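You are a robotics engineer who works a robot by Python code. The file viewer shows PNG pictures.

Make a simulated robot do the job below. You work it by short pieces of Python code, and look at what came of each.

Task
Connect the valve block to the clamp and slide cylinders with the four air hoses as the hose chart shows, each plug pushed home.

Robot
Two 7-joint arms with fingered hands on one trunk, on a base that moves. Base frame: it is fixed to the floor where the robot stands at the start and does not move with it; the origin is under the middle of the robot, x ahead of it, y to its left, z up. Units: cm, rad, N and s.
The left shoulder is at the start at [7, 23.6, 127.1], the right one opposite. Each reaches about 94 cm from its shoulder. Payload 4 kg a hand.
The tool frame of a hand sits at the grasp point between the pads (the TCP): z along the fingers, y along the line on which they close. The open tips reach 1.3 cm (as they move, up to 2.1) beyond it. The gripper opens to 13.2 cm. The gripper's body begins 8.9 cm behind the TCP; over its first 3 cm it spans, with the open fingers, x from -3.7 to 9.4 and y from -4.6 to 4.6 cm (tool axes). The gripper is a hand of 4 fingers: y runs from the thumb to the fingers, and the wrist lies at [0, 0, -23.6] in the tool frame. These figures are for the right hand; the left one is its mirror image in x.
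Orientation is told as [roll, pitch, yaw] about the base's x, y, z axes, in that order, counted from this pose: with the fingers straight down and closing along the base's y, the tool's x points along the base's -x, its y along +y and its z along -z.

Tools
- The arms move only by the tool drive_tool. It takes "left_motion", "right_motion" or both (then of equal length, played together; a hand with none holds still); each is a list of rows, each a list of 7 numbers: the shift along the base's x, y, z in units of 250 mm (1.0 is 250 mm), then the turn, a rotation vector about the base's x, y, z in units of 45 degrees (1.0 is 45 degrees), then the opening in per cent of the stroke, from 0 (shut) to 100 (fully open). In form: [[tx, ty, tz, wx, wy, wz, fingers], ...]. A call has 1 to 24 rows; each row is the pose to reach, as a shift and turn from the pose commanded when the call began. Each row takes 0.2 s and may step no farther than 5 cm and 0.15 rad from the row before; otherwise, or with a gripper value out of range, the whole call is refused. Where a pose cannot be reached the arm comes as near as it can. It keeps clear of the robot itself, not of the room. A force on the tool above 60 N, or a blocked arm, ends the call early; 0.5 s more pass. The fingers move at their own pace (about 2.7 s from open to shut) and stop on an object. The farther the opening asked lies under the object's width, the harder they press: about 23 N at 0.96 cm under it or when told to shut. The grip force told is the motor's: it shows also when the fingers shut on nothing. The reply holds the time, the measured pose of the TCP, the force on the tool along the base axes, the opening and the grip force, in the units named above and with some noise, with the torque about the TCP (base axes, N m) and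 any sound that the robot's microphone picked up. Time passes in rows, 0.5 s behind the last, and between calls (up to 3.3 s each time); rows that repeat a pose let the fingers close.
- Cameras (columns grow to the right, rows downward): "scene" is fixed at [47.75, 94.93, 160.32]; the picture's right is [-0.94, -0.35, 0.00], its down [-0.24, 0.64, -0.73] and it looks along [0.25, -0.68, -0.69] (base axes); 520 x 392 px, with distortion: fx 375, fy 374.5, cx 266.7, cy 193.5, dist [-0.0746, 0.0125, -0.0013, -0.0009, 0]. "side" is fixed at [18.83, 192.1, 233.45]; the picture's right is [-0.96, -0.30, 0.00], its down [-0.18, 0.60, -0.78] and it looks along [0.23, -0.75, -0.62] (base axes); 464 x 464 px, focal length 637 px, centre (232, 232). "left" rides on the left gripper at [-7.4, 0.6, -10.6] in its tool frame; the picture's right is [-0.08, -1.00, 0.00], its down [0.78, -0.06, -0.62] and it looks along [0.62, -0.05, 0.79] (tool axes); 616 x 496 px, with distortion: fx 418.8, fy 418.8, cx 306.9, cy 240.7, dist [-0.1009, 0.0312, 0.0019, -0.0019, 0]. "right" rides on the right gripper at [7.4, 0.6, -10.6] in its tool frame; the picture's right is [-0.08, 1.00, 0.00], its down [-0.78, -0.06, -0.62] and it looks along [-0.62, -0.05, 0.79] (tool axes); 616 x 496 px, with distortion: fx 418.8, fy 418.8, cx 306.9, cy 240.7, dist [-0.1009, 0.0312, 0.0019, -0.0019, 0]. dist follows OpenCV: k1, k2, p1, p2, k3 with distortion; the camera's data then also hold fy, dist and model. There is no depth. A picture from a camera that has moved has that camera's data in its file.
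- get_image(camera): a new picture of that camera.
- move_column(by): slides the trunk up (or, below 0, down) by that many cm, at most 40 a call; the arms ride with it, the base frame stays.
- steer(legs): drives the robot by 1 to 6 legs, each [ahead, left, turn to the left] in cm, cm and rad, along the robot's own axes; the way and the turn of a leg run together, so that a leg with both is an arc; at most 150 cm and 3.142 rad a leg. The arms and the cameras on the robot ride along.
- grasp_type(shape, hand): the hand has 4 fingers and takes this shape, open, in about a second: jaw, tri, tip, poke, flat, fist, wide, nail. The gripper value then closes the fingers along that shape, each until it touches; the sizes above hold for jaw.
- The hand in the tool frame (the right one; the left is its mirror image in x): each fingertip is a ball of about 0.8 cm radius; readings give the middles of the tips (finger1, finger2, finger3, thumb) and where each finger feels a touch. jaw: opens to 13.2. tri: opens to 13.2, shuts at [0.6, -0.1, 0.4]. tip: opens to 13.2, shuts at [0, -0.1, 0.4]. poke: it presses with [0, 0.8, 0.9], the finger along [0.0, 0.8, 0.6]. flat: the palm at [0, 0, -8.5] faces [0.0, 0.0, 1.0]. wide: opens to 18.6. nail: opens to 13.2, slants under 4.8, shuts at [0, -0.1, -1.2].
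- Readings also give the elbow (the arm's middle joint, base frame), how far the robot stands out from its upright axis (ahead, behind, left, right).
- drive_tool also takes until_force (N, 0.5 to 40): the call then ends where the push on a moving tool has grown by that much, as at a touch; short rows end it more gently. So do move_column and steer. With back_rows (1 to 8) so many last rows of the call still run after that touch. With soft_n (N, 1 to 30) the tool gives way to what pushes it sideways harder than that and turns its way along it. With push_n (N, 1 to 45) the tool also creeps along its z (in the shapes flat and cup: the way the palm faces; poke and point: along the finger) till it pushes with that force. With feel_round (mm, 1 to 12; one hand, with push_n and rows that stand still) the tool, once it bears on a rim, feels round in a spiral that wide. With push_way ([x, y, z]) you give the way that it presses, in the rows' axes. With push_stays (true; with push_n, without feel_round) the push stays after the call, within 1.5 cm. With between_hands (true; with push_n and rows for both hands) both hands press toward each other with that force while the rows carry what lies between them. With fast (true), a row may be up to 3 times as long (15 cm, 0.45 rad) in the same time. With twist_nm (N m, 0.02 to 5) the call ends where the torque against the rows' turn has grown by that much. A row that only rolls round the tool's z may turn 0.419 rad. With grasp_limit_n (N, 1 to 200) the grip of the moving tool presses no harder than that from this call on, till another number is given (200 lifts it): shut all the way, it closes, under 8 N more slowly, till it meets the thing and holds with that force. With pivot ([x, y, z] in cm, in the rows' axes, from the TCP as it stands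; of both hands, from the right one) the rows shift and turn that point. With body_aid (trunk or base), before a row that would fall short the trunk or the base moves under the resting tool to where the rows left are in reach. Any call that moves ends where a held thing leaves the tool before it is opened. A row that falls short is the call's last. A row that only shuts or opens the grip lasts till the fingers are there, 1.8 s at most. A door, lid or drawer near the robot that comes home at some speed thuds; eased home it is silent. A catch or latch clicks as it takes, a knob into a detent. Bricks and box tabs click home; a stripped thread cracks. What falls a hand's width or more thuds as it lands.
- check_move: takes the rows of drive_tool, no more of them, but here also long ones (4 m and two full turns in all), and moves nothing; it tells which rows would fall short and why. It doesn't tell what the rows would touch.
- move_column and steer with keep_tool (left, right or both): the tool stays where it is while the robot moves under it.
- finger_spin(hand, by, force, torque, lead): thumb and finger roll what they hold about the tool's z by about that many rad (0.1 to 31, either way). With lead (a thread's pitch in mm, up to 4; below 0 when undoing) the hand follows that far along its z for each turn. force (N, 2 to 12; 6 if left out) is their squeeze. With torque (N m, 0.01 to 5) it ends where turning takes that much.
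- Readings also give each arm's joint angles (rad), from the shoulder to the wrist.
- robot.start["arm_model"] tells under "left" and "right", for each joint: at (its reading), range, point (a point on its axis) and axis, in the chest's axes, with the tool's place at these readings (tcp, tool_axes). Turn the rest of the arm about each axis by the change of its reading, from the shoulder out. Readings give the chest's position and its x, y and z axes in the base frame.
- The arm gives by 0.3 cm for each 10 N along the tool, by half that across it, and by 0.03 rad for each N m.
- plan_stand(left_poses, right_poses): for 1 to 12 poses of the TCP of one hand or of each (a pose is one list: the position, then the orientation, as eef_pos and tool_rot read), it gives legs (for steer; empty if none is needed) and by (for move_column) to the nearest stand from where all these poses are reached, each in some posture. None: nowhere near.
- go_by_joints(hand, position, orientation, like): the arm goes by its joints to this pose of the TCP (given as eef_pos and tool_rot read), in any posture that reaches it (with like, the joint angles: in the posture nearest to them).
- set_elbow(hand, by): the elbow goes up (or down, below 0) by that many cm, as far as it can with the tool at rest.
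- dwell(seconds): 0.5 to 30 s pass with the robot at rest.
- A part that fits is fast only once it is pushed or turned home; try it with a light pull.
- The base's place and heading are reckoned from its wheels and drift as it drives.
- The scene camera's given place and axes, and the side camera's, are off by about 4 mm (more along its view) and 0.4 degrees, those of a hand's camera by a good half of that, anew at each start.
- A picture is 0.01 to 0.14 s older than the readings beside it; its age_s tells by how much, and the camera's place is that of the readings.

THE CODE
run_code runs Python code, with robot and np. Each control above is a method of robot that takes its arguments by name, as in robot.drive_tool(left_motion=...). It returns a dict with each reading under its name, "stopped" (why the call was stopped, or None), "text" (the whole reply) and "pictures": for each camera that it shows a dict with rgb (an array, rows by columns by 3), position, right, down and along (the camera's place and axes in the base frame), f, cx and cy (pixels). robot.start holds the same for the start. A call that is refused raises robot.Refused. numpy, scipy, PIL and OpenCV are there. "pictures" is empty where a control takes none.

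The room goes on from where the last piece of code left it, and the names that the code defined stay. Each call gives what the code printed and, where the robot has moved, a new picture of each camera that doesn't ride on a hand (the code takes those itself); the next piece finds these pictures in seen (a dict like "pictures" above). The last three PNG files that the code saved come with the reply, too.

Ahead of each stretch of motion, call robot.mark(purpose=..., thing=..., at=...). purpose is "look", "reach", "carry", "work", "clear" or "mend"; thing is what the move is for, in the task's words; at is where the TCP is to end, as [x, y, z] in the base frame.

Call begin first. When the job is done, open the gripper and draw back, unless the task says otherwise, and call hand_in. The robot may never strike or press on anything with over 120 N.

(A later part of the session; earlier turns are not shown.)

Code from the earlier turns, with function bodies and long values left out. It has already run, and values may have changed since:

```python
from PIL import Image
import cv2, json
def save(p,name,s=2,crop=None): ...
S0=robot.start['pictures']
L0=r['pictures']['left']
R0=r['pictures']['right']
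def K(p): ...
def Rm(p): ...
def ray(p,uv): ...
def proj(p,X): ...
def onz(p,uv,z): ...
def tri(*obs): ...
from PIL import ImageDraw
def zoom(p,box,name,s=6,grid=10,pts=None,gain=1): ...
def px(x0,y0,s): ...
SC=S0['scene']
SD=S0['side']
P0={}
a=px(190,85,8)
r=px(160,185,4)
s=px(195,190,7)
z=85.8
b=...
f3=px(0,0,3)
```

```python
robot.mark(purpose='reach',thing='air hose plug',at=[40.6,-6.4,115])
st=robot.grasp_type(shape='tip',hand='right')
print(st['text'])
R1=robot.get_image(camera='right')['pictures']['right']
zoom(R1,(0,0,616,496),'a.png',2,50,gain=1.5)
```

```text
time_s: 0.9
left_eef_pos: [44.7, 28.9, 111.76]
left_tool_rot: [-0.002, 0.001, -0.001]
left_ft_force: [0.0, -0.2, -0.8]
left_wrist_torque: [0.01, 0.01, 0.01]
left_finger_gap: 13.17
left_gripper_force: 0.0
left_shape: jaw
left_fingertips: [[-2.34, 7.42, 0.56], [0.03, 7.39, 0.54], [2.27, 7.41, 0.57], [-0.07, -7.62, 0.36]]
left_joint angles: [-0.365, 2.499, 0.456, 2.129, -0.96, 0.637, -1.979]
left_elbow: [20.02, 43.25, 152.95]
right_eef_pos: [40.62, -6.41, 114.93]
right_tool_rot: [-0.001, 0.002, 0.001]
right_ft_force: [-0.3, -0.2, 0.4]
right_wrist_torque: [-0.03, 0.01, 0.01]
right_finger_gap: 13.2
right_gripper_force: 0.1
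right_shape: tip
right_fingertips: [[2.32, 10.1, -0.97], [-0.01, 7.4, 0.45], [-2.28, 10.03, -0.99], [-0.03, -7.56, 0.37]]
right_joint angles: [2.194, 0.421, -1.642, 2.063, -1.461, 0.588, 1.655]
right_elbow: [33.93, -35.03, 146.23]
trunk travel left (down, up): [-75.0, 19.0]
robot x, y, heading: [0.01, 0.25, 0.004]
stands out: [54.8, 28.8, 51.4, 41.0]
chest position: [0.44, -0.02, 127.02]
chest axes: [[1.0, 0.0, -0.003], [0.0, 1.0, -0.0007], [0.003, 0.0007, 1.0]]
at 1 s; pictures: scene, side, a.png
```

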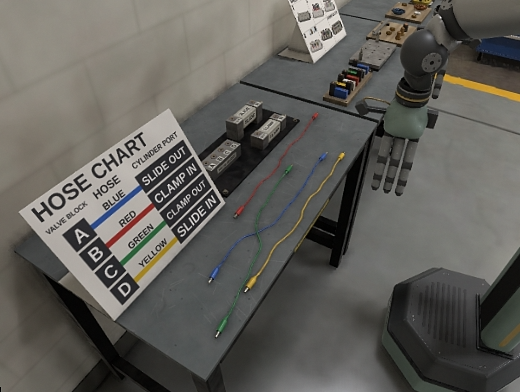

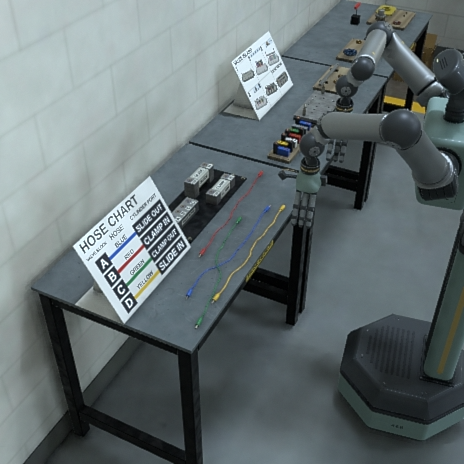

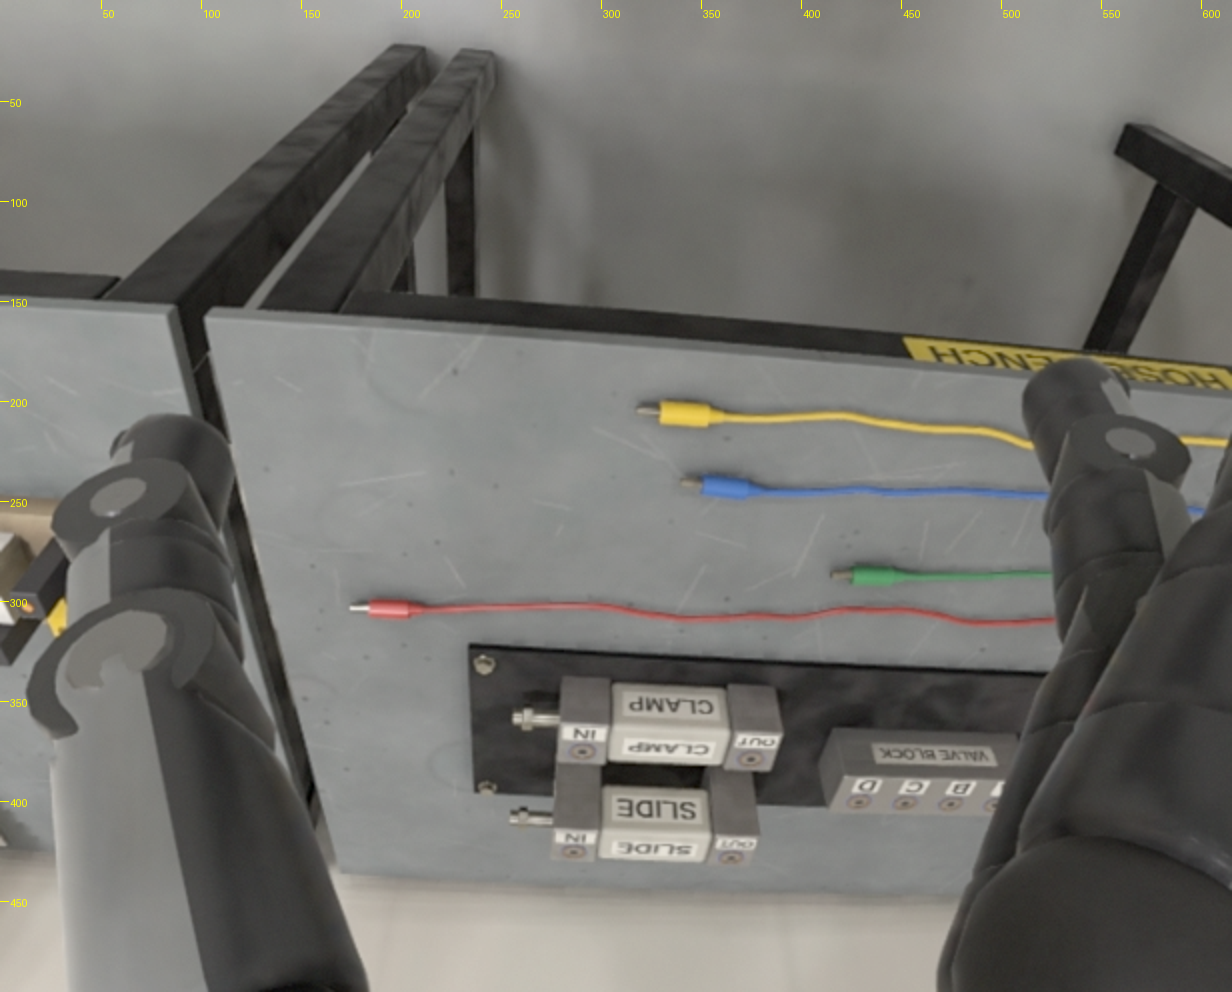

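```python
from scipy.spatial.transform import Rotation as Rot
from scipy.optimize import least_squares
AM=robot.start['arm_model']
RB=np.diag([-1.,1,-1])
def rpy2R(r): return Rot.from_euler('xyz',r).as_matrix()@RB
def R2rpy(R): return Rot.from_matrix(R@RB).as_euler('xyz')
def rod(a,t):
    Kk=np.array([[0,-a[2],a[1]],[a[2],0,-a[0]],[-a[1],a[0],0]]);return np.eye(3)+np.sin(t)*Kk+(1-np.cos(t))*Kk@Kk
AMn={h:dict(at=np.array(AM[h]['at']),rng=np.array(AM[h]['range']),pt=np.array(AM[h]['point']),ax=np.array(AM[h]['axis'])/np.linalg.norm(AM[h]['axis'],axis=1)[:,None],tcp=np.array(AM[h]['tcp']),R=np.array(AM[h]['tool_axes']).T) for h in AM}
def fk(h,q,jac=False):
    m=AMn[h];R=np.eye(3);t=np.zeros(3);pts=[];axs=[]
    for i in range(7):
        pts.append(R@m['pt'][i]+t);axs.append(R@m['ax'][i])
        Ri=rod(m['ax'][i],q[i]-m['at'][i]);t=t+R@(m['pt'][i]-Ri@m['pt'][i]);R=R@Ri
    p=R@m['tcp']+t;Rt=R@m['R'];pts=np.array(pts);axs=np.array(axs)
    if jac: return p,Rt,np.vstack([np.cross(axs,p-pts).T,30*axs.T]),pts
    return p,Rt,pts
def ik(h,p,R,q0,it=60):
    m=AMn[h];q=np.array(q0,float);lo,hi=m['rng'].T;mid=(lo+hi)/2;hw=(hi-lo)/2
    for k in range(it):
        pp,RR,J,_=fk(h,q,True)
        e=np.r_[p-pp,30*Rot.from_matrix(R@RR.T).as_rotvec()]
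        Ji=J.T@np.linalg.inv(J@J.T+1.0*np.eye(6))
        g=-((q-mid)/hw)**5*0.3
        dq=Ji@e+(np.eye(7)-Ji@J)@g*(k<it-5)
        dq*=min(1,0.3/max(1e-9,np.abs(dq).max()))
        q=np.clip(q+dq,lo,hi)
    pp,RR,_=fk(h,q);err=np.linalg.norm(np.r_[p-pp,30*Rot.from_matrix(R@RR.T).as_rotvec()])
    return q,err,np.minimum(q-lo,hi-q).min()
Z=np.array([0,0,1.]);CS={'right':1,'left':-1}
def hd(deg): return np.array([np.cos(np.radians(deg)),np.sin(np.radians(deg)),0])
def Rpick(h,d,al,roll=0):
    a=np.radians(al);z=np.sin(a)*d-np.cos(a)*Z;x=CS[h]*(np.cos(a)*d+np.sin(a)*Z);y=np.cross(z,x)
    R=np.c_[x,y,z]
    s=np.sign(np.cross(d,y)[2])
    return rod(d,s*np.radians(roll))@R
def Rins(h,f,al):
    a=np.radians(al);z=-np.sin(a)*Z+np.cos(a)*f;x=CS[h]*(-np.cos(a)*Z-np.sin(a)*f);return np.c_[x,np.cross(z,x),z]
# table frame
PT={'A':(90.7,35.4,92.5),'B':(90.7,31.5,92.5),'C':(90.7,27.7,92.5),'D':(90.7,23.9,92.5),'SO':(95.2,14.3,95.1),'SI':(95.2,2.1,95.1),'CO':(85.6,14.3,92.5),'CI':(85.6,2.1,92.5)}
PL={'RL':((74,43,85.8),91),'BL':((68,63.5,85.8),99),'YL':((58.9,61.4,85.8),90),'GL':((58.7,73.6,85.8),98),'YR':((59.6,6.1,85.8),-91),'BR':((64.7,9.2,85.8),-93),'GR':((71.2,20.4,85.8),-90),'RR':((77.2,-12,85.8),-86)}
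def test(h,stand,poses,q0=None,v=True):
    out=[]
    for n,p,R in poses:
        best=None
        for s in ([AMn[h]['at']] if q0 is None else q0):
            q,e,mg=ik(h,np.array(p)-stand,R,s)
            sc=mg-e
            if best is None or sc>best[0]: best=(sc,q,e,mg)
        out.append(best)
        if v: print(h,n,best[1],round(best[2],2),round(best[3],2),'elbow',fk(h,best[1])[2][3]+stand)
    return out
al=40
import time;t=time.time()
for stand in [np.array([20,15,127.]),np.array([20,25,127.])]:
    print(stand)
    for h in ['left','right']:
        poses=[(n,PL[n][0],Rpick(h,hd(PL[n][1]),al,4)) for n in PL if (h=='left' or n[1]=='R')]+[(n,PT[n],Rins(h,hd(10 if h=='left' else 30),al)) for n in PT if (h=='left' or len(n)==2)]
        test(h,stand,poses,q0=[AMn[h]['at']])
print(time.time()-t)
```

```text
[ 20.  15. 127.]
left RL [-1.15  2.57  0.74  1.53 -1.4   0.1  -0.27] 24.05 0.0 elbow [ 55.19  55.6  137.36]
left BL [-1.15  2.57  0.44  1.58 -1.23  0.02 -0.44] 9.26 0.0 elbow [ 55.02  56.25 136.71]
left YL [-1.15  2.57  0.39  2.   -1.24 -0.22 -0.24] 5.04 0.0 elbow [ 54.98  56.36 136.63]
left GL [-1.15  2.42  0.21  1.79 -1.1  -0.19 -0.52] 0.94 0.0 elbow [ 51.99  61.   135.11]
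left YR [-1.15  2.57  0.55  2.1   0.18 -0.18 -3.  ] 25.15 0.0 elbow [ 55.11  55.99 136.94]
left BR [-1.15  2.57  0.47  1.95  0.24  0.02 -3.  ] 23.75 0.0 elbow [ 55.05  56.18 136.77]
left GR [-1.15  2.57  0.23  1.79  0.42  0.23 -3.  ] 18.54 0.0 elbow [ 54.8   56.77 136.38]
left RR [-1.15  2.57  0.86  1.67 -0.07 -0.08 -3.  ] 46.17 0.0 elbow [ 55.21  55.38 137.66]
left A [-1.15  2.57  0.25  1.96 -0.87 -1.03 -3.  ] 56.19 0.0 elbow [ 54.82  56.73 136.4 ]
left B [-1.15  2.57  0.35  1.95 -0.95 -1.01 -3.  ] 56.39 0.0 elbow [ 54.93  56.48 136.55]
left C [-1.15  2.57  0.44  1.93 -1.04 -1.   -3.  ] 56.89 0.0 elbow [ 55.02  56.25 136.72]
left D [-1.15  2.57  0.54  1.92 -1.13 -0.99 -3.  ] 57.65 0.0 elbow [ 55.1   56.02 136.91]
left SO [-1.15  2.57  0.77  1.81 -1.36 -0.9  -3.  ] 64.45 0.0 elbow [ 55.2   55.54 137.44]
left SI [-1.15  2.57  0.9   1.75 -1.47 -0.71 -3.  ] 74.02 0.0 elbow [ 55.21  55.31 137.77]
left CO [-1.15  2.57  0.83  1.98 -1.47 -0.88 -3.  ] 57.79 0.0 elbow [ 55.21  55.42 137.59]
left CI [-1.15  2.57  0.93  1.92 -1.47 -0.69 -3.  ] 67.47 0.0 elbow [ 55.21  55.27 137.84]
right YR [ 1.72 -0.36 -2.36  1.53 -1.42  0.42  0.12] 0.0 0.04 elbow [ 58.27   5.73 129.76]
right BR [ 1.66 -0.4  -2.44  1.18 -1.47  0.51 -0.11] 2.73 0.0 elbow [ 57.88   6.8  127.44]
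right GR [ 1.87 -0.4  -2.57  0.79 -0.71  1.32  0.12] 28.28 0.0 elbow [ 57.29   6.5  133.82]
right RR [ 1.63  0.03 -2.39  1.17 -1.47  0.08 -0.56] 0.31 0.0 elbow [ 61.48  -7.71 126.79]
right SO [ 1.19  0.45 -1.34  1.4  -0.62 -0.51 -0.04] 0.0 0.85 elbow [ 57.19 -20.97 115.66]
right SI [ 1.17  0.7  -1.31  1.48 -0.61 -0.35 -0.11] 0.0 0.85 elbow [ 53.11 -28.82 116.67]
right CO [ 1.06  0.59 -1.35  1.75 -0.58 -0.71  0.02] 0.0 0.76 elbow [ 53.68 -25.35 112.73]
right CI [ 1.02  0.88 -1.3   1.83 -0.53 -0.51 -0.07] 0.0 0.68 elbow [ 47.97 -33.42 114.95]
[ 20.  25. 127.]
left RL [-1.15  2.57  0.81  1.52 -1.41  0.2  -0.11] 31.77 0.0 elbow [ 55.21  65.46 137.54]
left BL [-1.15  2.57  0.62  1.64 -1.35  0.06 -0.26] 14.09 0.0 elbow [ 55.14  65.85 137.07]
left YL [-1.15  2.57  0.63  2.04 -1.39 -0.12 -0.01] 11.88 0.0 elbow [ 55.15  65.82 137.11]
left GL [-1.15  2.57  0.35  1.92 -1.2  -0.12 -0.24] 4.15 0.0 elbow [ 54.93  66.48 136.55]
left YR [-1.15  2.57  0.76  2.07  0.04 -0.3  -3.  ] 34.0 0.0 elbow [ 55.2   65.57 137.4 ]
left BR [-1.15  2.57  0.67  1.94  0.11 -0.09 -3.  ] 31.71 0.0 elbow [ 55.17  65.74 137.19]
left GR [-1.15  2.57  0.47  1.8   0.25  0.12 -3.  ] 23.69 0.0 elbow [ 55.04  66.19 136.76]
left RR [-1.15  2.57  0.94  1.67 -0.14 -0.19 -2.95] 56.93 0.0 elbow [ 55.21  65.24 137.88]
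left A [-1.15  2.57  0.5   1.92 -1.09 -0.99 -3.  ] 57.32 0.0 elbow [ 55.07  66.11 136.83]
left B [-1.15  2.57  0.61  1.91 -1.2  -0.99 -3.  ] 58.22 0.0 elbow [ 55.14  65.86 137.06]
left C [-1.15  2.57  0.74  1.9  -1.35 -0.98 -3.  ] 59.26 0.0 elbow [ 55.19  65.61 137.35]
left D [-1.15  2.57  0.81  1.89 -1.47 -0.92 -3.  ] 61.67 0.0 elbow [ 55.21  65.46 137.54]
left SO [-1.15  2.57  0.89  1.76 -1.47 -0.74 -3.  ] 72.22 0.0 elbow [ 55.21  65.33 137.74]
left SI [-1.15  2.57  0.96  1.7  -1.47 -0.58 -3.  ] 82.15 0.0 elbow [ 55.21  65.22 137.93]
left CO [-1.15  2.57  0.91  1.93 -1.47 -0.72 -3.  ] 65.71 0.0 elbow [ 55.21  65.29 137.8 ]
left CI [-1.15  2.57  0.96  1.87 -1.47 -0.56 -2.86] 78.52 0.0 elbow [ 55.21  65.21 137.94]
right YR [ 1.76 -0.12 -2.4   1.78 -1.37  0.25  0.15] 0.0 0.09 elbow [ 60.67   7.53 131.31]
right BR [ 1.72 -0.19 -2.41  1.5  -1.42  0.34 -0.02] 0.0 0.04 elbow [ 60.25  10.12 129.9 ]
right GR [ 1.53 -0.4  -2.57  0.76 -1.47  0.56 -0.45] 7.74 0.0 elbow [ 57.8   16.5  123.24]
right RR [ 1.62  0.29 -2.33  1.25 -1.47 -0.11 -0.68] 0.02 0.0 elbow [ 60.59  -6.52 126.75]
right SO [ 1.17  0.66 -1.31  1.47 -0.62 -0.38 -0.09] 0.0 0.85 elbow [ 53.9  -17.6  116.43]
right SI [ 1.16  0.87 -1.3   1.45 -0.6  -0.17 -0.19] 0.0 0.86 elbow [ 49.61 -23.24 117.95]
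right CO [ 1.03  0.83 -1.31  1.83 -0.54 -0.56 -0.05] 0.0 0.69 elbow [ 49.06 -22.18 114.44]
right CI [ 1.    1.08 -1.29  1.81 -0.49 -0.3  -0.15] 0.0 0.7 elbow [ 43.19 -27.79 117.47]
3.122755527496338
at 1 s; pictures: none, as the robot has not moved
```

```python
PSI=np.radians(9.5)
def toT(X): X=np.array(X,float); return X@rod(Z,PSI).T
def frT(X): X=np.array(X,float); return X@rod(Z,-PSI).T
print('plate corner',toT(onz(SC,a(295,905),85)),'chart BR',toT(onz(SC,a(283,940),85)),toT(onz(SD,px(160,150,9)(278,875),85)))
print('chart BL',toT(onz(SC,f3(343,961),85)),toT(onz(SD,(124,322),85)))
rng=np.random.default_rng(0)
def sols(h,p,R,n=30):
    m=AMn[h];out=[]
    for i in range(n):
        q,e,mg=ik(h,p,R,rng.uniform(*m['rng'].T),it=80)
        if e<0.2 and not any(np.abs(q-o[0]).max()<0.4 for o in out): out.append((q,mg))
    return sorted(out,key=lambda o:-o[1])
stand=np.array([20,20,127.])
for h,n,p,R in [('left','RL',PL['RL'][0],Rpick('left',hd(91),40,4)),('left','GL',PL['GL'][0],Rpick('left',hd(98),40,4)),('left','B',PT['B'],Rins('left',hd(10),40)),('left','GR',PL['GR'][0],Rpick('left',hd(-90),40,4)),('right','GR',PL['GR'][0],Rpick('right',hd(-90),40,4)),('right','BR',PL['BR'][0],Rpick('right',hd(-93),40,4)),('right','BL',PL['BL'][0],Rpick('right',hd(99),40,4))]:
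    for q,mg in sols(h,np.array(p)-stand,R): print(h,n,q,round(mg,2),fk(h,q)[2][3]+stand)
```

```text
plate corner [80.37 40.14 85.  ] chart BR [79.72 41.84 85.  ] [80.   40.83 85.  ]
chart BL [79.94 84.34 85.  ] [80.42 82.67 85.  ]
left RL [ 1.65 -0.06 -2.44  1.22 -1.47  0.21 -0.4 ] 0.0 [ 61.27  39.44 127.58]
left B [ 0.84  0.46 -1.02  1.63 -0.58 -1.3   0.15] 0.71 [ 51.89  56.36 106.77]
left B [ 0.55  0.24 -0.81  1.62  0.6  -1.29 -1.19] 0.64 [46.46 49.49 99.02]
left GR [ 0.91  0.63 -1.15  1.68 -1.03 -0.09  2.31] 0.43 [ 50.85  61.7  109.83]
left GR [ 0.25 -0.37 -0.05  1.69  0.95 -1.99 -0.79] 0.02 [37.77 30.75 96.56]
right BR [ 1.69 -0.32 -2.41  1.36 -1.46  0.42 -0.05] 0.01 [ 58.94   9.35 128.79]
at 1 s; pictures: none, as the robot has not moved
```

```python
def ik(h,p,R,q0,wr=1.0):
    m=AMn[h];lo,hi=m['rng'].T;mid=(lo+hi)/2;hw=(hi-lo)/2
    def f(q):
        pp,RR,_=fk(h,q);return np.r_[pp-p,30*Rot.from_matrix(RR@R.T).as_rotvec(),wr*((q-mid)/hw)**4]
    def j(q):
        _,_,J,_=fk(h,q,True);return np.vstack([J,np.diag(wr*4*((q-mid)/hw)**3/hw)])
    s=least_squares(f,np.clip(q0,lo+1e-3,hi-1e-3),j,bounds=(lo,hi),max_nfev=60,xtol=1e-4,ftol=1e-5)
    q=s.x;return q,np.linalg.norm(s.fun[:6]),np.minimum(q-lo,hi-q).min()
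def inst(stand,p,R):
    Rz=rod(Z,-np.radians(stand[3]));return Rz@(np.array(p)-stand[:3]),Rz@R
def sols(h,stand,p,R,n=12):
    m=AMn[h];out=[];pp,RR=inst(stand,p,R)
    for i in range(n):
        q,e,mg=ik(h,pp,RR,rng.uniform(*m['rng'].T))
        if e<0.3 and not any(np.abs(q-o[0]).max()<0.3 for o in out): out.append((q,mg))
    return sorted(out,key=lambda o:-o[1])
t=time.time()
for stand in [np.array([20,0,127.,0]),np.array([20,20,127.,0]),np.array([20,20,140.,0]),np.array([20,45,127.,0])]:
  print(stand)
  for h,n,p,R in [('left','RL',PL['RL'][0],Rpick('left',hd(91),40,4)),('left','BL',PL['BL'][0],Rpick('left',hd(99),40,4)),('left','B',PT['B'],Rins('left',hd(10),40)),('left','GR',PL['GR'][0],Rpick('left',hd(-90),40,4)),('right','GR',PL['GR'][0],Rpick('right',hd(-90),40,4)),('right','BR',PL['BR'][0],Rpick('right',hd(-93),40,4)),('right','BL',PL['BL'][0],Rpick('right',hd(99),40,4))]:
    for q,mg in sols(h,stand,p,R)[:2]: print('  ',h,n,q,round(mg,2),fk(h,q)[2][3]+stand[:3])
print(time.time()-t)
```

```text
[ 20.   0. 127.   0.]
   left RL [ 1.7   0.4  -2.47  1.38 -1.37 -0.06 -0.61] 0.09 [ 59.42  35.18 128.96]
   left BL [ 1.17 -0.2   1.5   1.36  0.95  0.09  0.65] 0.2 [ 58.68  19.66 113.85]
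   left BL [ 0.36  0.8  -0.46  1.37  0.92 -1.85  2.47] 0.16 [ 38.17  47.5  104.58]
   left B [ 0.81  0.9  -0.97  1.71 -0.62 -0.92  0.18] 0.81 [ 45.1   48.97 112.08]
   left B [ 0.58  0.78 -0.64  1.71 -0.59 -1.   -0.08] 0.8 [ 43.09  46.64 106.86]
   left GR [ 1.07  1.05 -1.4   1.66 -0.91  0.31  2.11] 0.55 [ 44.42  52.08 118.09]
[ 20.  20. 127.   0.]
   left RL [ 1.7  -0.1  -2.53  1.26 -1.38  0.3  -0.35] 0.04 [ 61.06  38.27 128.88]
   left BL [ 1.75  0.45 -2.53  1.56 -1.38 -0.   -0.39] 0.04 [ 58.65  56.84 130.47]
   left B [ 0.93  0.47 -1.1   1.61 -0.73 -1.26  0.36] 0.73 [ 53.31  56.64 108.88]
   left B [ 0.58  0.29 -0.84  1.64  0.46 -1.31 -1.02] 0.69 [46.95 51.06 99.76]
   left GR [ 0.98  0.65 -1.26  1.69 -0.96 -0.05  2.34] 0.5 [ 51.53  62.25 111.49]
   left GR [ 0.26 -0.34 -0.08  1.68  1.03 -2.01 -0.83] 0.0 [38.12 31.57 96.36]
   right BR [ 1.73 -0.35 -2.46  1.39 -1.39  0.47 -0.02] 0.06 [ 58.59  10.01 129.85]
[ 20.  20. 140.   0.]
   left RL [ 0.54  0.13 -0.64  1.08 -0.56 -1.91 -2.14] 0.1 [ 46.6   46.05 111.59]
   left RL [ 0.7   0.09 -1.27  0.85  1.17 -1.95  2.79] 0.05 [ 49.78  43.75 113.98]
   left BL [ 0.29  0.42 -0.28  1.34 -0.69 -1.86 -2.21] 0.15 [ 38.63  56.83 110.17]
   left BL [ 1.35  0.42 -2.32  1.16 -1.35 -0.2  -0.54] 0.12 [ 58.05  55.4  130.78]
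   left B [ 0.62  0.35 -1.1   1.37  0.25 -1.06 -0.54] 0.75 [ 47.29  52.74 113.55]
   left GR [ 0.73  0.51 -1.17  1.36 -0.88 -0.08  1.98] 0.59 [ 48.71  58.06 117.36]
   right GR [ 0.75 -0.4  -0.92  0.46 -0.17 -1.79 -2.18] 0.0 [ 49.21  12.13 118.66]
   right BR [ 1.29 -0.37 -2.49  0.9  -1.47  0.22 -0.22] 0.0 [ 56.37  10.75 128.89]
[ 20.  45. 127.   0.]
   left BL [ 1.73 -0.18 -2.52  1.38 -1.36  0.44 -0.08] 0.05 [ 60.45  60.52 130.12]
   left B [ 1.02 -0.17 -1.26  1.04 -0.28 -1.36  0.07] 0.24 [ 55.89  59.79 110.18]
   left GR [ 0.95 -0.01 -1.17  1.21 -1.   -0.34  2.31] 0.39 [ 55.52  65.14 107.82]
   left GR [ 1.67 -0.17 -2.38  1.35 -0.07  0.14 -3.  ] 0.0 [ 60.53  60.37 128.24]
   right GR [ 1.74 -0.04 -2.52  1.44 -1.36  0.24 -0.26] 0.05 [ 61.18  24.6  130.42]
   right BR [ 1.79  0.28 -2.55  1.77 -1.34  0.02 -0.17] 0.02 [ 60.21  13.46 132.08]
   right BL [ 1.02  0.18 -1.31  1.41 -1.   -0.16  2.34] 0.46 [ 56.65  18.21 109.59]
8.869690656661987
at 1 s; pictures: none, as the robot has not moved
```

```python
al=35
PP={n:(PL[n][0],Rpick('left',hd(PL[n][1]),al,0 if n in('GL','YL') else 5)) for n in PL}
FI={'A':8,'B':8,'C':5,'D':5,'SO':-25,'SI':-25,'CO':-15,'CI':-15}
PP.update({n:(PT[n],Rins('left',hd(FI[n]),al)) for n in PT})
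seedL=[np.array([0.29,0.42,-0.28,1.34,-0.69,-1.86,-2.21])]
seedR=[np.array([0.98,0.65,-1.26,1.69,-0.96,-0.05,2.34])]
seedI=[np.array([0.81,0.6,-0.97,1.6,-0.4,-1.1,0.])]
def ev(stand,names):
    o={}
    for n in names:
        p,R=inst(stand,*PP[n]); s=seedI if n in PT else (seedL if n[1]=='L' else seedR)
        q,e,mg=ik('left',p,R,s[0]);o[n]=(q,mg-e)
    return o
res=[];t=time.time()
for w in (15,25,33):
  for u in (0,10,20,30):
    for z in (130,138,145):
      for hh in (0,15,30):
        s=np.array([w,u,z,hh],float);o=ev(s,['RL','GL','BL','RR'])
        res.append((min(o[n][1] for n in ['RL','GL','BL']),min(v[1] for v in o.values()),s,{n:round(v[1],2) for n,v in o.items()}))
print(time.time()-t)
for r_ in sorted(res,key=lambda r:-r[0])[:10]: print(r_[2],r_[3])
print()
for r_ in sorted(res,key=lambda r:-r[1])[:10]: print(r_[2],r_[3])
```

```text
14.16774582862854
[ 33.   0. 145.  30.] {'RL': np.float64(0.48), 'GL': np.float64(0.64), 'BL': np.float64(0.51), 'RR': np.float64(-0.05)}
[ 25.   0. 145.  15.] {'RL': np.float64(0.47), 'GL': np.float64(0.61), 'BL': np.float64(0.53), 'RR': np.float64(0.07)}
[ 15.  10. 145.   0.] {'RL': np.float64(0.46), 'GL': np.float64(0.51), 'BL': np.float64(0.51), 'RR': np.float64(-2.65)}
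[ 25.  10. 145.  15.] {'RL': np.float64(0.41), 'GL': np.float64(0.5), 'BL': np.float64(0.47), 'RR': np.float64(-2.87)}
[ 25.   0. 145.   0.] {'RL': np.float64(0.37), 'GL': np.float64(0.63), 'BL': np.float64(0.47), 'RR': np.float64(0.52)}
[ 15.   0. 138.   0.] {'RL': np.float64(0.37), 'GL': np.float64(0.42), 'BL': np.float64(0.44), 'RR': np.float64(0.39)}
[ 15.  20. 145.   0.] {'RL': np.float64(0.36), 'GL': np.float64(0.51), 'BL': np.float64(0.45), 'RR': np.float64(-7.88)}
[ 25.   0. 138.  30.] {'RL': np.float64(0.33), 'GL': np.float64(0.47), 'BL': np.float64(0.4), 'RR': np.float64(-2.04)}
[ 33.  10. 145.  30.] {'RL': np.float64(0.32), 'GL': np.float64(0.51), 'BL': np.float64(0.47), 'RR': np.float64(-3.92)}
[ 15.   0. 130.  15.] {'RL': np.float64(0.32), 'GL': np.float64(0.36), 'BL': np.float64(0.42), 'RR': np.float64(-0.23)}

[ 25.   0. 145.   0.] {'RL': np.float64(0.37), 'GL': np.float64(0.63), 'BL': np.float64(0.47), 'RR': np.float64(0.52)}
[ 15.   0. 138.   0.] {'RL': np.float64(0.37), 'GL': np.float64(0.42), 'BL': np.float64(0.44), 'RR': np.float64(0.39)}
[ 33.   0. 145.  15.] {'RL': np.float64(0.32), 'GL': np.float64(0.64), 'BL': np.float64(0.47), 'RR': np.float64(0.36)}
[ 33.   0. 145.   0.] {'RL': np.float64(0.27), 'GL': np.float64(0.76), 'BL': np.float64(0.46), 'RR': np.float64(0.6)}
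[ 25.  10. 145.   0.] {'RL': np.float64(0.2), 'GL': np.float64(0.49), 'BL': np.float64(0.44), 'RR': np.float64(0.22)}
[ 25.   0. 138.  15.] {'RL': np.float64(0.19), 'GL': np.float64(0.38), 'BL': np.float64(0.4), 'RR': np.float64(0.25)}
[ 33.  10. 145.   0.] {'RL': np.float64(0.12), 'GL': np.float64(0.55), 'BL': np.float64(0.38), 'RR': np.float64(0.38)}
[ 25.   0. 138.   0.] {'RL': np.float64(0.1), 'GL': np.float64(0.45), 'BL': np.float64(0.4), 'RR': np.float64(0.51)}
[ 33.   0. 138.  30.] {'RL': np.float64(0.17), 'GL': np.float64(0.4), 'BL': np.float64(0.4), 'RR': np.float64(0.08)}
[ 33.   0. 138.  15.] {'RL': np.float64(0.07), 'GL': np.float64(0.39), 'BL': np.float64(0.37), 'RR': np.float64(0.42)}
at 1 s; pictures: none, as the robot has not moved
```

```python
for s in ([23,0,143,0],[26,-2,143,9.5],[26,0,143,5]):
    s=np.array(s,float);o=ev(s,list(PP));print(s)
    for n,(q,mg) in o.items():
        pts=fk('left',q)[2];el=rod(Z,np.radians(s[3]))@pts[3]+s[:3]
        print('  ',n,q,round(mg,2),'elbow',el)
```

```text
[ 23.   0. 143.   0.]
   RL [ 0.4   0.43 -0.35  1.16 -0.94 -1.65 -2.07] 0.32 elbow [ 44.92  37.09 114.84]
   BL [ 0.43  0.77 -0.42  0.95 -1.   -1.25 -2.02] 0.45 elbow [ 42.97  46.86 120.91]
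   YL [-0.06  1.   -0.32  1.5  -0.99 -1.15 -1.8 ] 0.46 elbow [ 31.54  52.17 123.35]
   GL [ 0.52  1.18 -1.12  1.11 -0.89 -0.68 -1.63] 0.57 elbow [ 38.64  54.55 130.07]
   YR [ 0.34  0.76 -1.02  1.8  -0.81 -0.34  1.91] 0.65 elbow [ 40.22  45.49 118.19]
   BR [ 0.54  0.78 -1.15  1.65 -0.83 -0.16  1.91] 0.64 elbow [ 44.42  45.92 120.86]
   GR [ 0.7   0.88 -1.24  1.42 -0.83  0.12  1.83] 0.64 elbow [ 46.12  48.38 125.08]
   RR [ 0.71  0.12 -1.08  1.01 -0.84 -0.34  1.89] 0.51 elbow [ 53.64  24.84 117.81]
   A [ 0.32  0.76 -0.78  1.46  0.1  -0.62 -0.51] 1.05 elbow [ 40.33  45.68 118.41]
   B [ 0.32  0.69 -0.8   1.49  0.16 -0.68 -0.58] 1.03 elbow [ 40.78  43.81 117.03]
   C [ 0.33  0.65 -0.83  1.5   0.17 -0.69 -0.63] 1.01 elbow [ 41.26  42.6  116.33]
   D [ 0.36  0.59 -0.88  1.5   0.24 -0.74 -0.67] 0.99 elbow [ 42.26  40.75 115.54]
   SO [ 0.55  0.55 -0.86  1.34 -0.27 -0.38 -0.7 ] 0.95 elbow [ 47.66  39.64 117.98]
   SI [ 0.68  0.37 -1.1   1.27 -0.12 -0.51 -0.63] 0.77 elbow [ 51.72  33.39 117.98]
   CO [ 0.27  0.6  -0.87  1.64  0.08 -0.61 -0.79] 0.87 elbow [ 39.76  41.25 114.82]
   CI [ 0.42  0.39 -1.12  1.53  0.29 -0.75 -0.85] 0.79 elbow [ 44.44  33.96 113.29]
[ 26.   -2.  143.    9.5]
   RL [ 0.52  0.38 -0.55  1.09 -0.97 -1.6  -2.04] 0.37 elbow [ 45.24  36.41 115.85]
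   BL [ 0.66  0.7  -0.75  0.85 -1.   -1.16 -2.  ] 0.46 elbow [ 43.92  45.77 122.34]
   YL [ 0.55  1.07 -1.11  1.44 -1.01 -0.97 -1.58] 0.44 elbow [ 34.94  52.72 127.34]
   GL [ 0.74  1.05 -1.3   1.03 -0.87 -0.69 -1.74] 0.59 elbow [ 37.83  52.79 128.97]
   YR [ 0.48  0.7  -1.21  1.78 -0.83 -0.31  1.9 ] 0.63 elbow [ 39.39  44.59 118.54]
   BR [ 0.66  0.69 -1.31  1.62 -0.85 -0.13  1.89] 0.61 elbow [ 43.5   44.83 121.03]
   GR [ 0.83  0.75 -1.39  1.36 -0.86  0.15  1.8 ] 0.6 elbow [ 45.45  46.91 125.03]
   RR [ 0.76  0.02 -1.23  0.99 -0.84 -0.29  1.91] 0.41 elbow [ 53.41  24.22 118.57]
   A [ 0.4   0.64 -0.83  1.42  0.05 -0.58 -0.62] 1.04 elbow [ 38.78  42.97 116.91]
   B [ 0.39  0.58 -0.85  1.45  0.11 -0.65 -0.67] 0.98 elbow [ 39.19  41.2  115.76]
   C [ 0.4   0.55 -0.89  1.46  0.12 -0.66 -0.7 ] 0.95 elbow [ 39.74  40.27 115.35]
   D [ 0.42  0.49 -0.96  1.47  0.2  -0.71 -0.73] 0.9 elbow [ 40.77  38.7  114.8 ]
   SO [ 0.64  0.45 -0.99  1.3  -0.29 -0.35 -0.72] 0.85 elbow [ 47.04  38.3  118.16]
   SI [ 0.73  0.27 -1.21  1.24 -0.14 -0.48 -0.64] 0.67 elbow [ 50.95  32.36 118.23]
   CO [ 0.33  0.52 -0.94  1.62  0.02 -0.58 -0.84] 0.9 elbow [ 37.99  39.22 114.07]
   CI [ 0.45  0.32 -1.21  1.52  0.25 -0.72 -0.87] 0.72 elbow [ 42.9   32.77 113.02]
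[ 26.   0. 143.   5.]
   RL [ 0.39  0.39 -0.41  1.21 -0.92 -1.68 -2.09] 0.29 elbow [ 44.68  37.43 114.16]
   BL [ 0.44  0.73 -0.45  1.01 -1.   -1.29 -2.03] 0.45 elbow [ 42.49  47.3  120.07]
   YL [ 0.01  0.98 -0.41  1.54 -0.98 -1.18 -1.83] 0.47 elbow [ 31.14  52.33 122.8 ]
   GL [ 0.62  1.15 -1.24  1.16 -0.89 -0.7  -1.62] 0.57 elbow [ 38.49  55.33 130.07]
   YR [ 0.37  0.72 -1.1   1.82 -0.82 -0.37  1.9 ] 0.64 elbow [ 40.28  45.76 117.65]
   BR [ 0.57  0.73 -1.22  1.68 -0.83 -0.19  1.9 ] 0.63 elbow [ 44.56  46.35 120.29]
   GR [ 0.73  0.83 -1.3   1.45 -0.84  0.09  1.83] 0.63 elbow [ 46.21  49.05 124.6 ]
   RR [ 0.71  0.07 -1.15  1.05 -0.84 -0.36  1.91] 0.46 elbow [ 54.17  25.55 117.45]
   A [ 0.35  0.71 -0.84  1.5   0.11 -0.63 -0.56] 1.01 elbow [ 40.13  45.86 117.67]
   B [ 0.34  0.65 -0.86  1.52  0.18 -0.69 -0.63] 0.99 elbow [ 40.66  43.98 116.37]
   C [ 0.34  0.6  -0.88  1.53  0.19 -0.7  -0.69] 0.98 elbow [ 41.04  42.62 115.54]
   D [ 0.35  0.53 -0.92  1.53  0.27 -0.75 -0.75] 0.93 elbow [ 41.81  40.45 114.47]
   SO [ 0.57  0.51 -0.93  1.38 -0.26 -0.4  -0.72] 0.91 elbow [ 47.8   40.17 117.46]
   SI [ 0.68  0.32 -1.16  1.3  -0.11 -0.54 -0.65] 0.72 elbow [ 52.07  33.97 117.51]
   CO [ 0.28  0.56 -0.92  1.67  0.09 -0.62 -0.85] 0.85 elbow [ 39.41  41.12 114.02]
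   CI [ 0.41  0.34 -1.18  1.55  0.32 -0.75 -0.9 ] 0.74 elbow [ 44.41  34.01 112.68]
at 1 s; pictures: none, as the robot has not moved
```

```python
print('base top corners',tri((SC,f3(1185,857)),(L0,(607/2,228/2))), tri((SC,f3(1305,804)),(L0,(752/2,118/2))))
print('base top corners alt',tri((SC,f3(1185,857)),(L0,(752/2,118/2))), tri((SC,f3(1305,804)),(L0,(920/2,138/2))))
print('leg foot',toT(onz(SC,f3(1003,800),0)),toT(onz(R0,(485/2,52/2),0)))
stand=np.array([24,0,143,5.])
def Rlook(yaw,tilt):
    f=hd(yaw);a=np.radians(tilt);z=-np.cos(a)*Z+np.sin(a)*f;x=-np.cos(a)*f-np.sin(a)*Z;return np.c_[x,np.cross(z,x),z]
def campose(h,p,R):
    c=CS[h]
    return dict(position=p+R@np.array([7.4*c,.6,-10.6]),right=R@np.array([-0.0787,0.9969*c,0]),down=R@np.array([-0.785*c,-0.0618,-0.616]),along=R@np.array([-0.614*c,-0.0488,0.788]),f=418.8,cx=306.9,cy=240.7,dist=R0['dist'])
for p,yaw,tilt in [((84,-24,106),80,25),((88,-24,108),85,20)]:
    R=Rlook(yaw,tilt);p=np.array(p,float);cp=campose('right',p,R)
    print(cp['position'],{n:proj(cp,PT[n]).round().tolist() for n in PT})
    for q,mg in sols('right',stand,p,R)[:3]: print(q,mg,rod(Z,np.radians(5))@fk('right',q)[2][3]+stand[:3])
```

```text
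base top corners (array([33.47, 28.73, 71.34]), [array([ 4. , -0.7]), array([-2. , -8.7])]) (array([31.96, 20.33, 71.14]), [array([-27.7,  -4.3]), array([-10. ,  62.3])])
base top corners alt (array([33.69, 16.85, 53.53]), [array([-5.8, -0.1]), array([ 0.3, 12.1])]) (array([26.21,  1.23, 48.78]), [array([-22.6,  -3.8]), array([-10.6,  44.1])])
leg foot [ 58.45 -14.71   0.  ] [ 57.81 -15.94   0.  ]
[ 81.47 -34.91 112.48] {'A': [350.0, 322.0], 'B': [347.0, 316.0], 'C': [343.0, 309.0], 'D': [339.0, 301.0], 'SO': [292.0, 302.0], 'SI': [259.0, 265.0], 'CO': [365.0, 273.0], 'CI': [350.0, 229.0]}
[ 1.52  1.   -1.76  1.52 -1.02  0.29 -0.74] 0.4449300248767949 [ 56.28 -48.57 141.36]
[ 1.87 -0.07  2.38  1.48  1.21  0.17  0.51] 0.18649112495195475 [ 66.41 -19.92 151.23]
[-1.09  2.38  0.42  1.62 -0.33  0.5  -0.35] 0.06413883633911865 [ 58.95 -43.76 152.66]
[ 86.48 -34.49 115.43] {'A': [344.0, 342.0], 'B': [342.0, 334.0], 'C': [340.0, 326.0], 'D': [338.0, 318.0], 'SO': [296.0, 312.0], 'SI': [275.0, 267.0], 'CO': [371.0, 287.0], 'CI': [367.0, 236.0]}
[ 1.66  0.82 -1.92  1.32 -1.08  0.4  -0.83] 0.3859523342293676 [ 60.45 -43.99 144.38]
[ 1.86 -0.07  2.35  1.28  1.22  0.3   0.61] 0.21076116054546512 [ 66.5  -19.76 150.82]
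[-1.14  2.48  0.53  1.43 -0.51  0.61 -0.47] 0.00992808826033631 [ 61.2  -40.66 152.44]
at 1 s; pictures: none, as the robot has not moved
```

```python
from scipy.spatial.transform import Slerp
RT=rod(Z,-PSI)   # table axes -> base axes
ST={'s':st}
def pose(h,s=None):
    s=s or ST['s'];return np.array(s[h+'_eef_pos'],float),rpy2R(s[h+'_tool_rot'])
def show(h='left',s=None):
    s=s or ST['s'];p,R=pose(h,s)
    print('t',s['time_s'],'stopped',s['stopped'],'| T',toT(p),'rpy',s[h+'_tool_rot'],'F',s[h+'_ft_force'],'M',s[h+'_wrist_torque'],'gap',s[h+'_finger_gap'],'grip',s[h+'_gripper_force'])
    print('   tips',s[h+'_fingertips'],'q',s[h+'_joint angles'])
    known=('time_s','left_','right_','trunk','robot x','stands','chest')
    for l in s['text'].split('\n'):
        if not l.startswith(known) or 'touch' in l or 'mean' in l: print('   >',l)
GR={'left':100.,'right':100.}
def path(h,wps,grip=None,vs=3.5,ws=0.125,nmin=2,smooth=True):
    p0,R0_=pose(h);Ps=[p0]+[np.array(w[0],float) for w in wps];Rs=[R0_]+[w[1] for w in wps]
    seg=[max(np.linalg.norm(Ps[i+1]-Ps[i])/vs,np.linalg.norm(Rot.from_matrix(Rs[i+1]@Rs[i].T).as_rotvec())/ws,1e-3) for i in range(len(wps))]
    T=np.r_[0,np.cumsum(seg)];n=max(nmin,int(np.ceil(T[-1]))+(1 if T[-1]>2 else 0))
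    w=np.ones(n)
    if n>3: w[0]=w[-1]=0.5
    ts=np.minimum(np.cumsum(w)/w.sum()*T[-1],T[-1])
    sl=Slerp(T,Rot.from_matrix(np.array(Rs)));Ps=np.array(Ps)
    P=np.array([[np.interp(t,T,Ps[:,k]) for k in range(3)] for t in ts])
    if smooth and n>4 and len(wps)>1:
        Q=np.vstack([p0,P]);P[1:-2]=0.25*Q[1:-3]+0.5*Q[2:-2]+0.25*Q[3:-1]
    g=GR[h] if grip is None else grip
    return [(P[i],sl(ts[i]).as_matrix(),g) for i in range(n)]
def torows(pl,p0,R0_): return [list(map(float,np.r_[(p-p0)/25,Rot.from_matrix(R@R0_.T).as_rotvec()/(np.pi/4),g])) for p,R,g in pl]
def run(h,pl,check=False,**kw):
    p0,R0_=pose(h)
    if check: 
        r=robot.check_move(**{h+'_motion':torows(pl[:24] if len(pl)<=24 else pl[1::2]+[pl[-1]],p0,R0_)});print(r['text']);return r
    k=int(np.ceil(len(pl)/24));m=int(np.ceil(len(pl)/k))
    for i in range(k):
        ch=pl[i*m:(i+1)*m]
        s=robot.drive_tool(**{h+'_motion':torows(ch,p0,R0_)},**kw);ST['s']=s;GR[h]=ch[-1][2]
        p0,R0_=ch[-1][0],ch[-1][1]
        if s['stopped']: break
    return s
def pre(p,R):  # table pose at the planned stand -> base pose before the drive
    return inst(np.array([23.8,0,0,5.]),p,R)
pR,RR_=pre(np.array([86,-26,107.]),Rlook(82,23))
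robot.mark(purpose='reach',thing='air hoses on the bench',at=[44.7,28.9,127.8])
ST['s']=robot.move_column(by=16);show('right')
print(pR,R2rpy(RR_))
pl=path('right',[(pR,RR_)]);print(len(pl));run('right',pl,check=True)
```

```text
t 3.4 stopped None | T [ 41.26   0.47 130.93] rpy [-0.001, 0.002, 0.001] F [-0.6, 0.7, 0.6] M [-0.02, -0.02, 0.0] gap 13.19 grip 0.1
   tips [[2.32, 10.16, -1.25], [-0.01, 7.4, 0.45], [-2.29, 10.16, -1.26], [-0.03, -7.56, 0.37]] q [2.199, 0.422, -1.641, 2.061, -1.463, 0.593, 1.651]
[ 59.7  -31.32 107.  ] [-0.   -0.4   1.34]
13
every row is in reach
right fingertips at the last pose, as now bent (base frame): [[48.9, -31.7, 107.4], [52.2, -29.5, 106.7], [49.8, -27.5, 109.3], [66.8, -33.0, 106.8]]
at 3 s; pictures: scene, side
```

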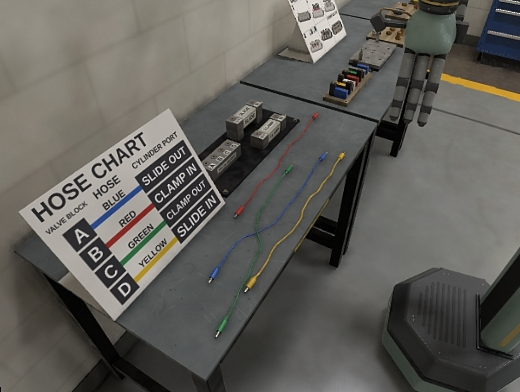

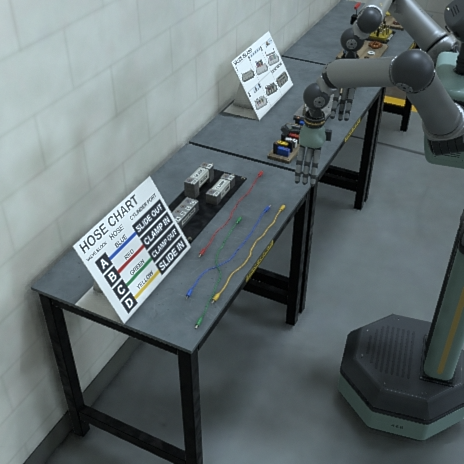

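```python
def img(c): return robot.get_image(camera=c)['pictures'][c]
R2=img('right')
robot.mark(purpose='clear',thing='idle right hand, out of the way of the hoses',at=pR.tolist())
run('right',pl);show('right')
al=36
pT=np.array([76.0,-9,102.]);RTg=Rpick('left',hd(-86),al,5)
pL,RL_=pre(pT,RTg)
q,e,mg=ik('left',pL-np.array(ST['s']['chest position']),RL_,seedR[0]);print(pL,q,e,mg)
q0=np.array(ST['s']['left_joint angles'])
for t in np.linspace(0,1,6): print(fk('left',q0+(q-q0)*t)[0]+ST['s']['chest position'])
```

```text
t 7.1 stopped None | T [ 64.11 -21.2  107.02] rpy [0.002, -0.405, 1.346] F [-0.4, -0.1, 1.0] M [-0.03, 0.0, -0.01] gap 13.19 grip 0.0
   tips [[2.32, 10.16, -1.25], [-0.01, 7.4, 0.45], [-2.29, 10.16, -1.26], [-0.03, -7.56, 0.37]] q [1.834, 0.918, -2.217, 1.484, -0.833, 0.469, -0.686]
   > right joints allow a turn about the tool's z of: [3.84, -2.443]
[ 51.22 -13.52 102.  ] [ 1.01  0.28 -1.27  1.52 -1.04 -0.28  2.45] 0.02400907286216949 0.423430612330725
[ 44.5   28.74 128.08]
[ 48.46  40.81 126.6 ]
[ 50.51  42.6  116.19]
[ 54.14  29.53 105.18]
[ 55.47   7.27 100.97]
[ 51.22 -13.51 101.99]
at 7 s; pictures: scene, side
```

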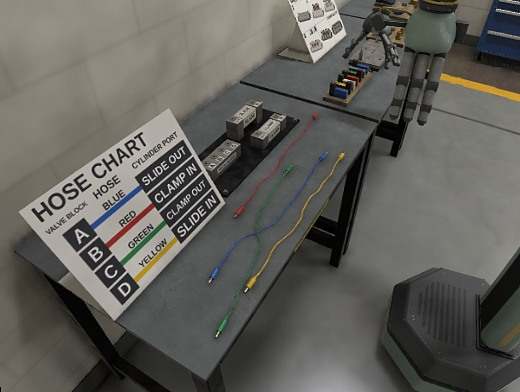

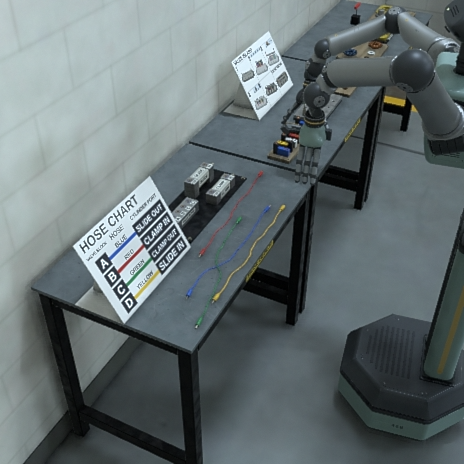

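```python
pT=np.array([76.0,-7,102.]);pL,RL_=pre(pT,RTg)
q,e,mg=ik('left',pL-np.array(ST['s']['chest position']),RL_,seedR[0])
robot.mark(purpose='reach',thing='red hose, right plug',at=frT(pT).tolist())
ST['s']=robot.grasp_type(shape='tip',hand='left')
try:
    ST['s']=robot.go_by_joints(hand='left',position=pL.tolist(),orientation=R2rpy(RL_).tolist(),like=q.tolist());show()
    print(ST['s']['text'])
except robot.Refused as ex: print(ex)
```

```text
it found no way there; nothing moved
at 8 s; pictures: scene, side
```

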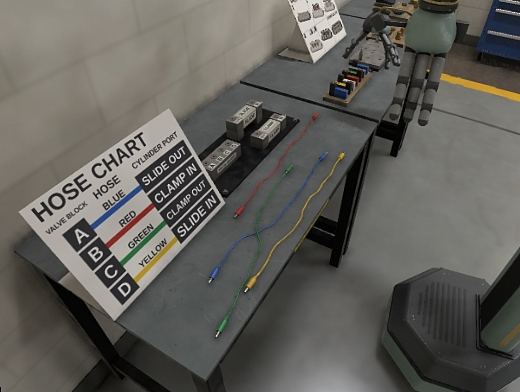

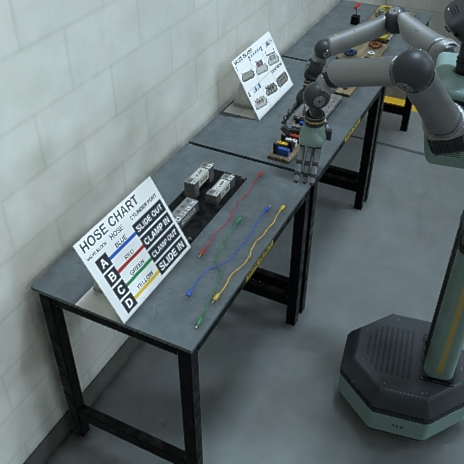

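```python
ch=np.array(ST['s']['chest position']);q0=np.array(ST['s']['left_joint angles'])
def dev(q):
    P=np.array([fk('left',q0+(q-q0)*t)[0] for t in np.linspace(0,1,21)]);d=P[-1]-P[0]
    s=np.clip((P-P[0])@d/(d@d),0,1);return np.linalg.norm(P-P[0]-s[:,None]*d,axis=1).max(),min(P[0,2],P[-1,2])-P[:,2].min()
print(dev(q))
C=[]
for x in (45,52):
  for y in (-10,0,10,20):
    for z in (104,112):
      for yaw in (-86,-60,-30):
        p=np.array([x,y,z],float);R=pre(p,Rpick('left',hd(yaw),al,5))[1]
        for sd in (seedR[0],np.array([1.4,0.7,-1.7,1.6,-1,0,2.3])):
            qq,e,mg=ik('left',p-ch,R,sd)
            if e<0.2: C.append((dev(qq),p,yaw,qq,mg))
for c_ in sorted(C,key=lambda c:c[0][0])[:14]: print(np.round(c_[0],1),c_[1],c_[2],c_[3],round(c_[4],2))
```

```text
(np.float64(21.148044347896644), np.float64(0.6447251962285279))
[12.3  0. ] [ 45.   0. 112.] -86 [ 1.26  0.75 -1.37  2.09 -1.04 -0.08  2.76] 0.24
[12.3  0. ] [ 45.   0. 112.] -86 [ 1.26  0.75 -1.37  2.09 -1.04 -0.08  2.76] 0.24
[12.4  0. ] [ 45.  20. 112.] -60 [ 0.73  1.32 -0.84  2.3  -1.   -0.1   2.8 ] 0.21
[12.4  0. ] [ 45.  20. 112.] -60 [ 0.73  1.32 -0.84  2.3  -1.   -0.1   2.8 ] 0.21
[12.6  0. ] [ 45.  10. 112.] -86 [ 1.29  1.04 -1.41  2.14 -0.99  0.08  2.59] 0.37
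[12.6  0. ] [ 45.  10. 112.] -86 [ 1.29  1.04 -1.41  2.14 -0.99  0.08  2.59] 0.37
[13.1  0. ] [ 45.  20. 104.] -60 [ 0.32  1.18 -0.6   2.18 -0.96 -0.23  2.55] 0.33
[13.1  0. ] [ 45.  20. 104.] -60 [ 0.32  1.18 -0.6   2.18 -0.96 -0.23  2.55] 0.33
[13.1  0. ] [ 45.  20. 104.] -30 [ 0.03  0.93 -0.29  2.34 -1.1  -0.76  2.96] 0.05
[13.1  0. ] [ 45.  20. 104.] -30 [ 0.03  0.93 -0.29  2.34 -1.1  -0.76  2.96] 0.05
[13.7  0. ] [ 52.   0. 112.] -86 [ 1.32  0.67 -1.4   1.84 -1.04  0.03  2.63] 0.37
[13.7  0. ] [ 52.   0. 112.] -86 [ 1.32  0.67 -1.4   1.84 -1.04  0.03  2.63] 0.37
[13.9  0. ] [ 52.  10. 112.] -86 [ 1.37  0.92 -1.47  1.88 -1.    0.18  2.5 ] 0.46
[13.9  0. ] [ 52.  10. 112.] -86 [ 1.37  0.91 -1.46  1.88 -1.    0.18  2.5 ] 0.46
at 8 s; pictures: none, as the robot has not moved
```

```python
p=np.array([51,-3,112.]);R=pre(p,RTg)[1]
q,e,mg=ik('left',p-ch,R,seedR[0]);print(q,dev(q))
try:
    ST['s']=robot.go_by_joints(hand='left',position=p.tolist(),orientation=R2rpy(R).tolist(),like=q.tolist());show()
    if not ST['s']['stopped']:
        ST['s']=robot.steer(legs=[[23.3,-4.0,-0.08]]);show();show('right');print(ST['s']['text'])
        L1=img('left');R3=img('right')
        zoom(L1,(0,0,616,496),'a.png',2,50);zoom(R3,(0,0,616,496),'b.png',2,50)
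except robot.Refused as ex: print(ex)
```

```text
[ 1.3   0.61 -1.38  1.85 -1.05 -0.02  2.68] (np.float64(13.817387171325336), np.float64(0.0))
t 14.5 stopped None | T [ 50.78   5.47 111.91] rpy [0.105, -0.629, -1.654] F [0.4, -0.4, -0.4] M [-0.01, 0.0, 0.0] gap 13.18 grip 0.0
   tips [[-2.24, 10.15, -1.17], [0.03, 7.39, 0.54], [2.3, 10.23, -1.12], [0.05, -7.6, 0.38]] q [1.265, 0.602, -1.326, 1.852, -1.087, -0.04, 2.669]
t 17.1 stopped None | T [ 74.66   1.05 112.03] rpy [0.105, -0.629, -1.725] F [0.8, 0.6, 0.4] M [0.0, 0.03, 0.02] gap 13.18 grip 0.2
   tips [[-2.24, 10.15, -1.17], [0.03, 7.39, 0.54], [2.3, 10.23, -1.12], [0.05, -7.6, 0.38]] q [1.265, 0.602, -1.328, 1.852, -1.087, -0.038, 2.669]
t 17.1 stopped None | T [ 86.23 -26.63 106.98] rpy [0.005, -0.406, 1.275] F [-0.3, 0.2, -0.1] M [0.0, 0.0, 0.0] gap 13.19 grip 0.1
   tips [[2.32, 10.16, -1.25], [-0.01, 7.4, 0.45], [-2.29, 10.16, -1.26], [-0.03, -7.56, 0.37]] q [1.815, 0.923, -2.187, 1.48, -0.852, 0.461, -0.7]
time_s: 17.1
left_eef_pos: [73.81, -11.29, 112.03]
left_tool_rot: [0.105, -0.629, -1.725]
left_ft_force: [0.8, 0.6, 0.4]
left_wrist_torque: [0.0, 0.03, 0.02]
left_finger_gap: 13.18
left_gripper_force: 0.2
left_shape: tip
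left_fingertips: [[-2.24, 10.15, -1.17], [0.03, 7.39, 0.54], [2.3, 10.23, -1.12], [0.05, -7.6, 0.38]]
left_joint angles: [1.265, 0.602, -1.328, 1.852, -1.087, -0.038, 2.669]
left_elbow: [61.81, 33.28, 134.59]
right_eef_pos: [80.65, -40.5, 106.98]
right_tool_rot: [0.005, -0.406, 1.275]
right_ft_force: [-0.3, 0.2, -0.1]
right_wrist_torque: [0.0, 0.0, 0.0]
right_finger_gap: 13.19
right_gripper_force: 0.1
right_shape: tip
right_fingertips: [[2.32, 10.16, -1.25], [-0.01, 7.4, 0.45], [-2.29, 10.16, -1.26], [-0.03, -7.56, 0.37]]
right_joint angles: [1.815, 0.923, -2.187, 1.48, -0.852, 0.461, -0.7]
right_elbow: [49.01, -56.55, 146.29]
trunk travel left (down, up): [-90.8, 3.2]
robot x, y, heading: [23.24, -4.7, -0.072]
stands out: [68.5, 28.8, 47.8, 57.8]
chest position: [23.89, -4.98, 142.9]
chest axes: [[0.9976, -0.0689, -0.005], [0.0689, 0.9976, 0.0011], [0.0049, -0.0014, 1.0]]
at 17 s; pictures: scene, side, a.png, b.png
```

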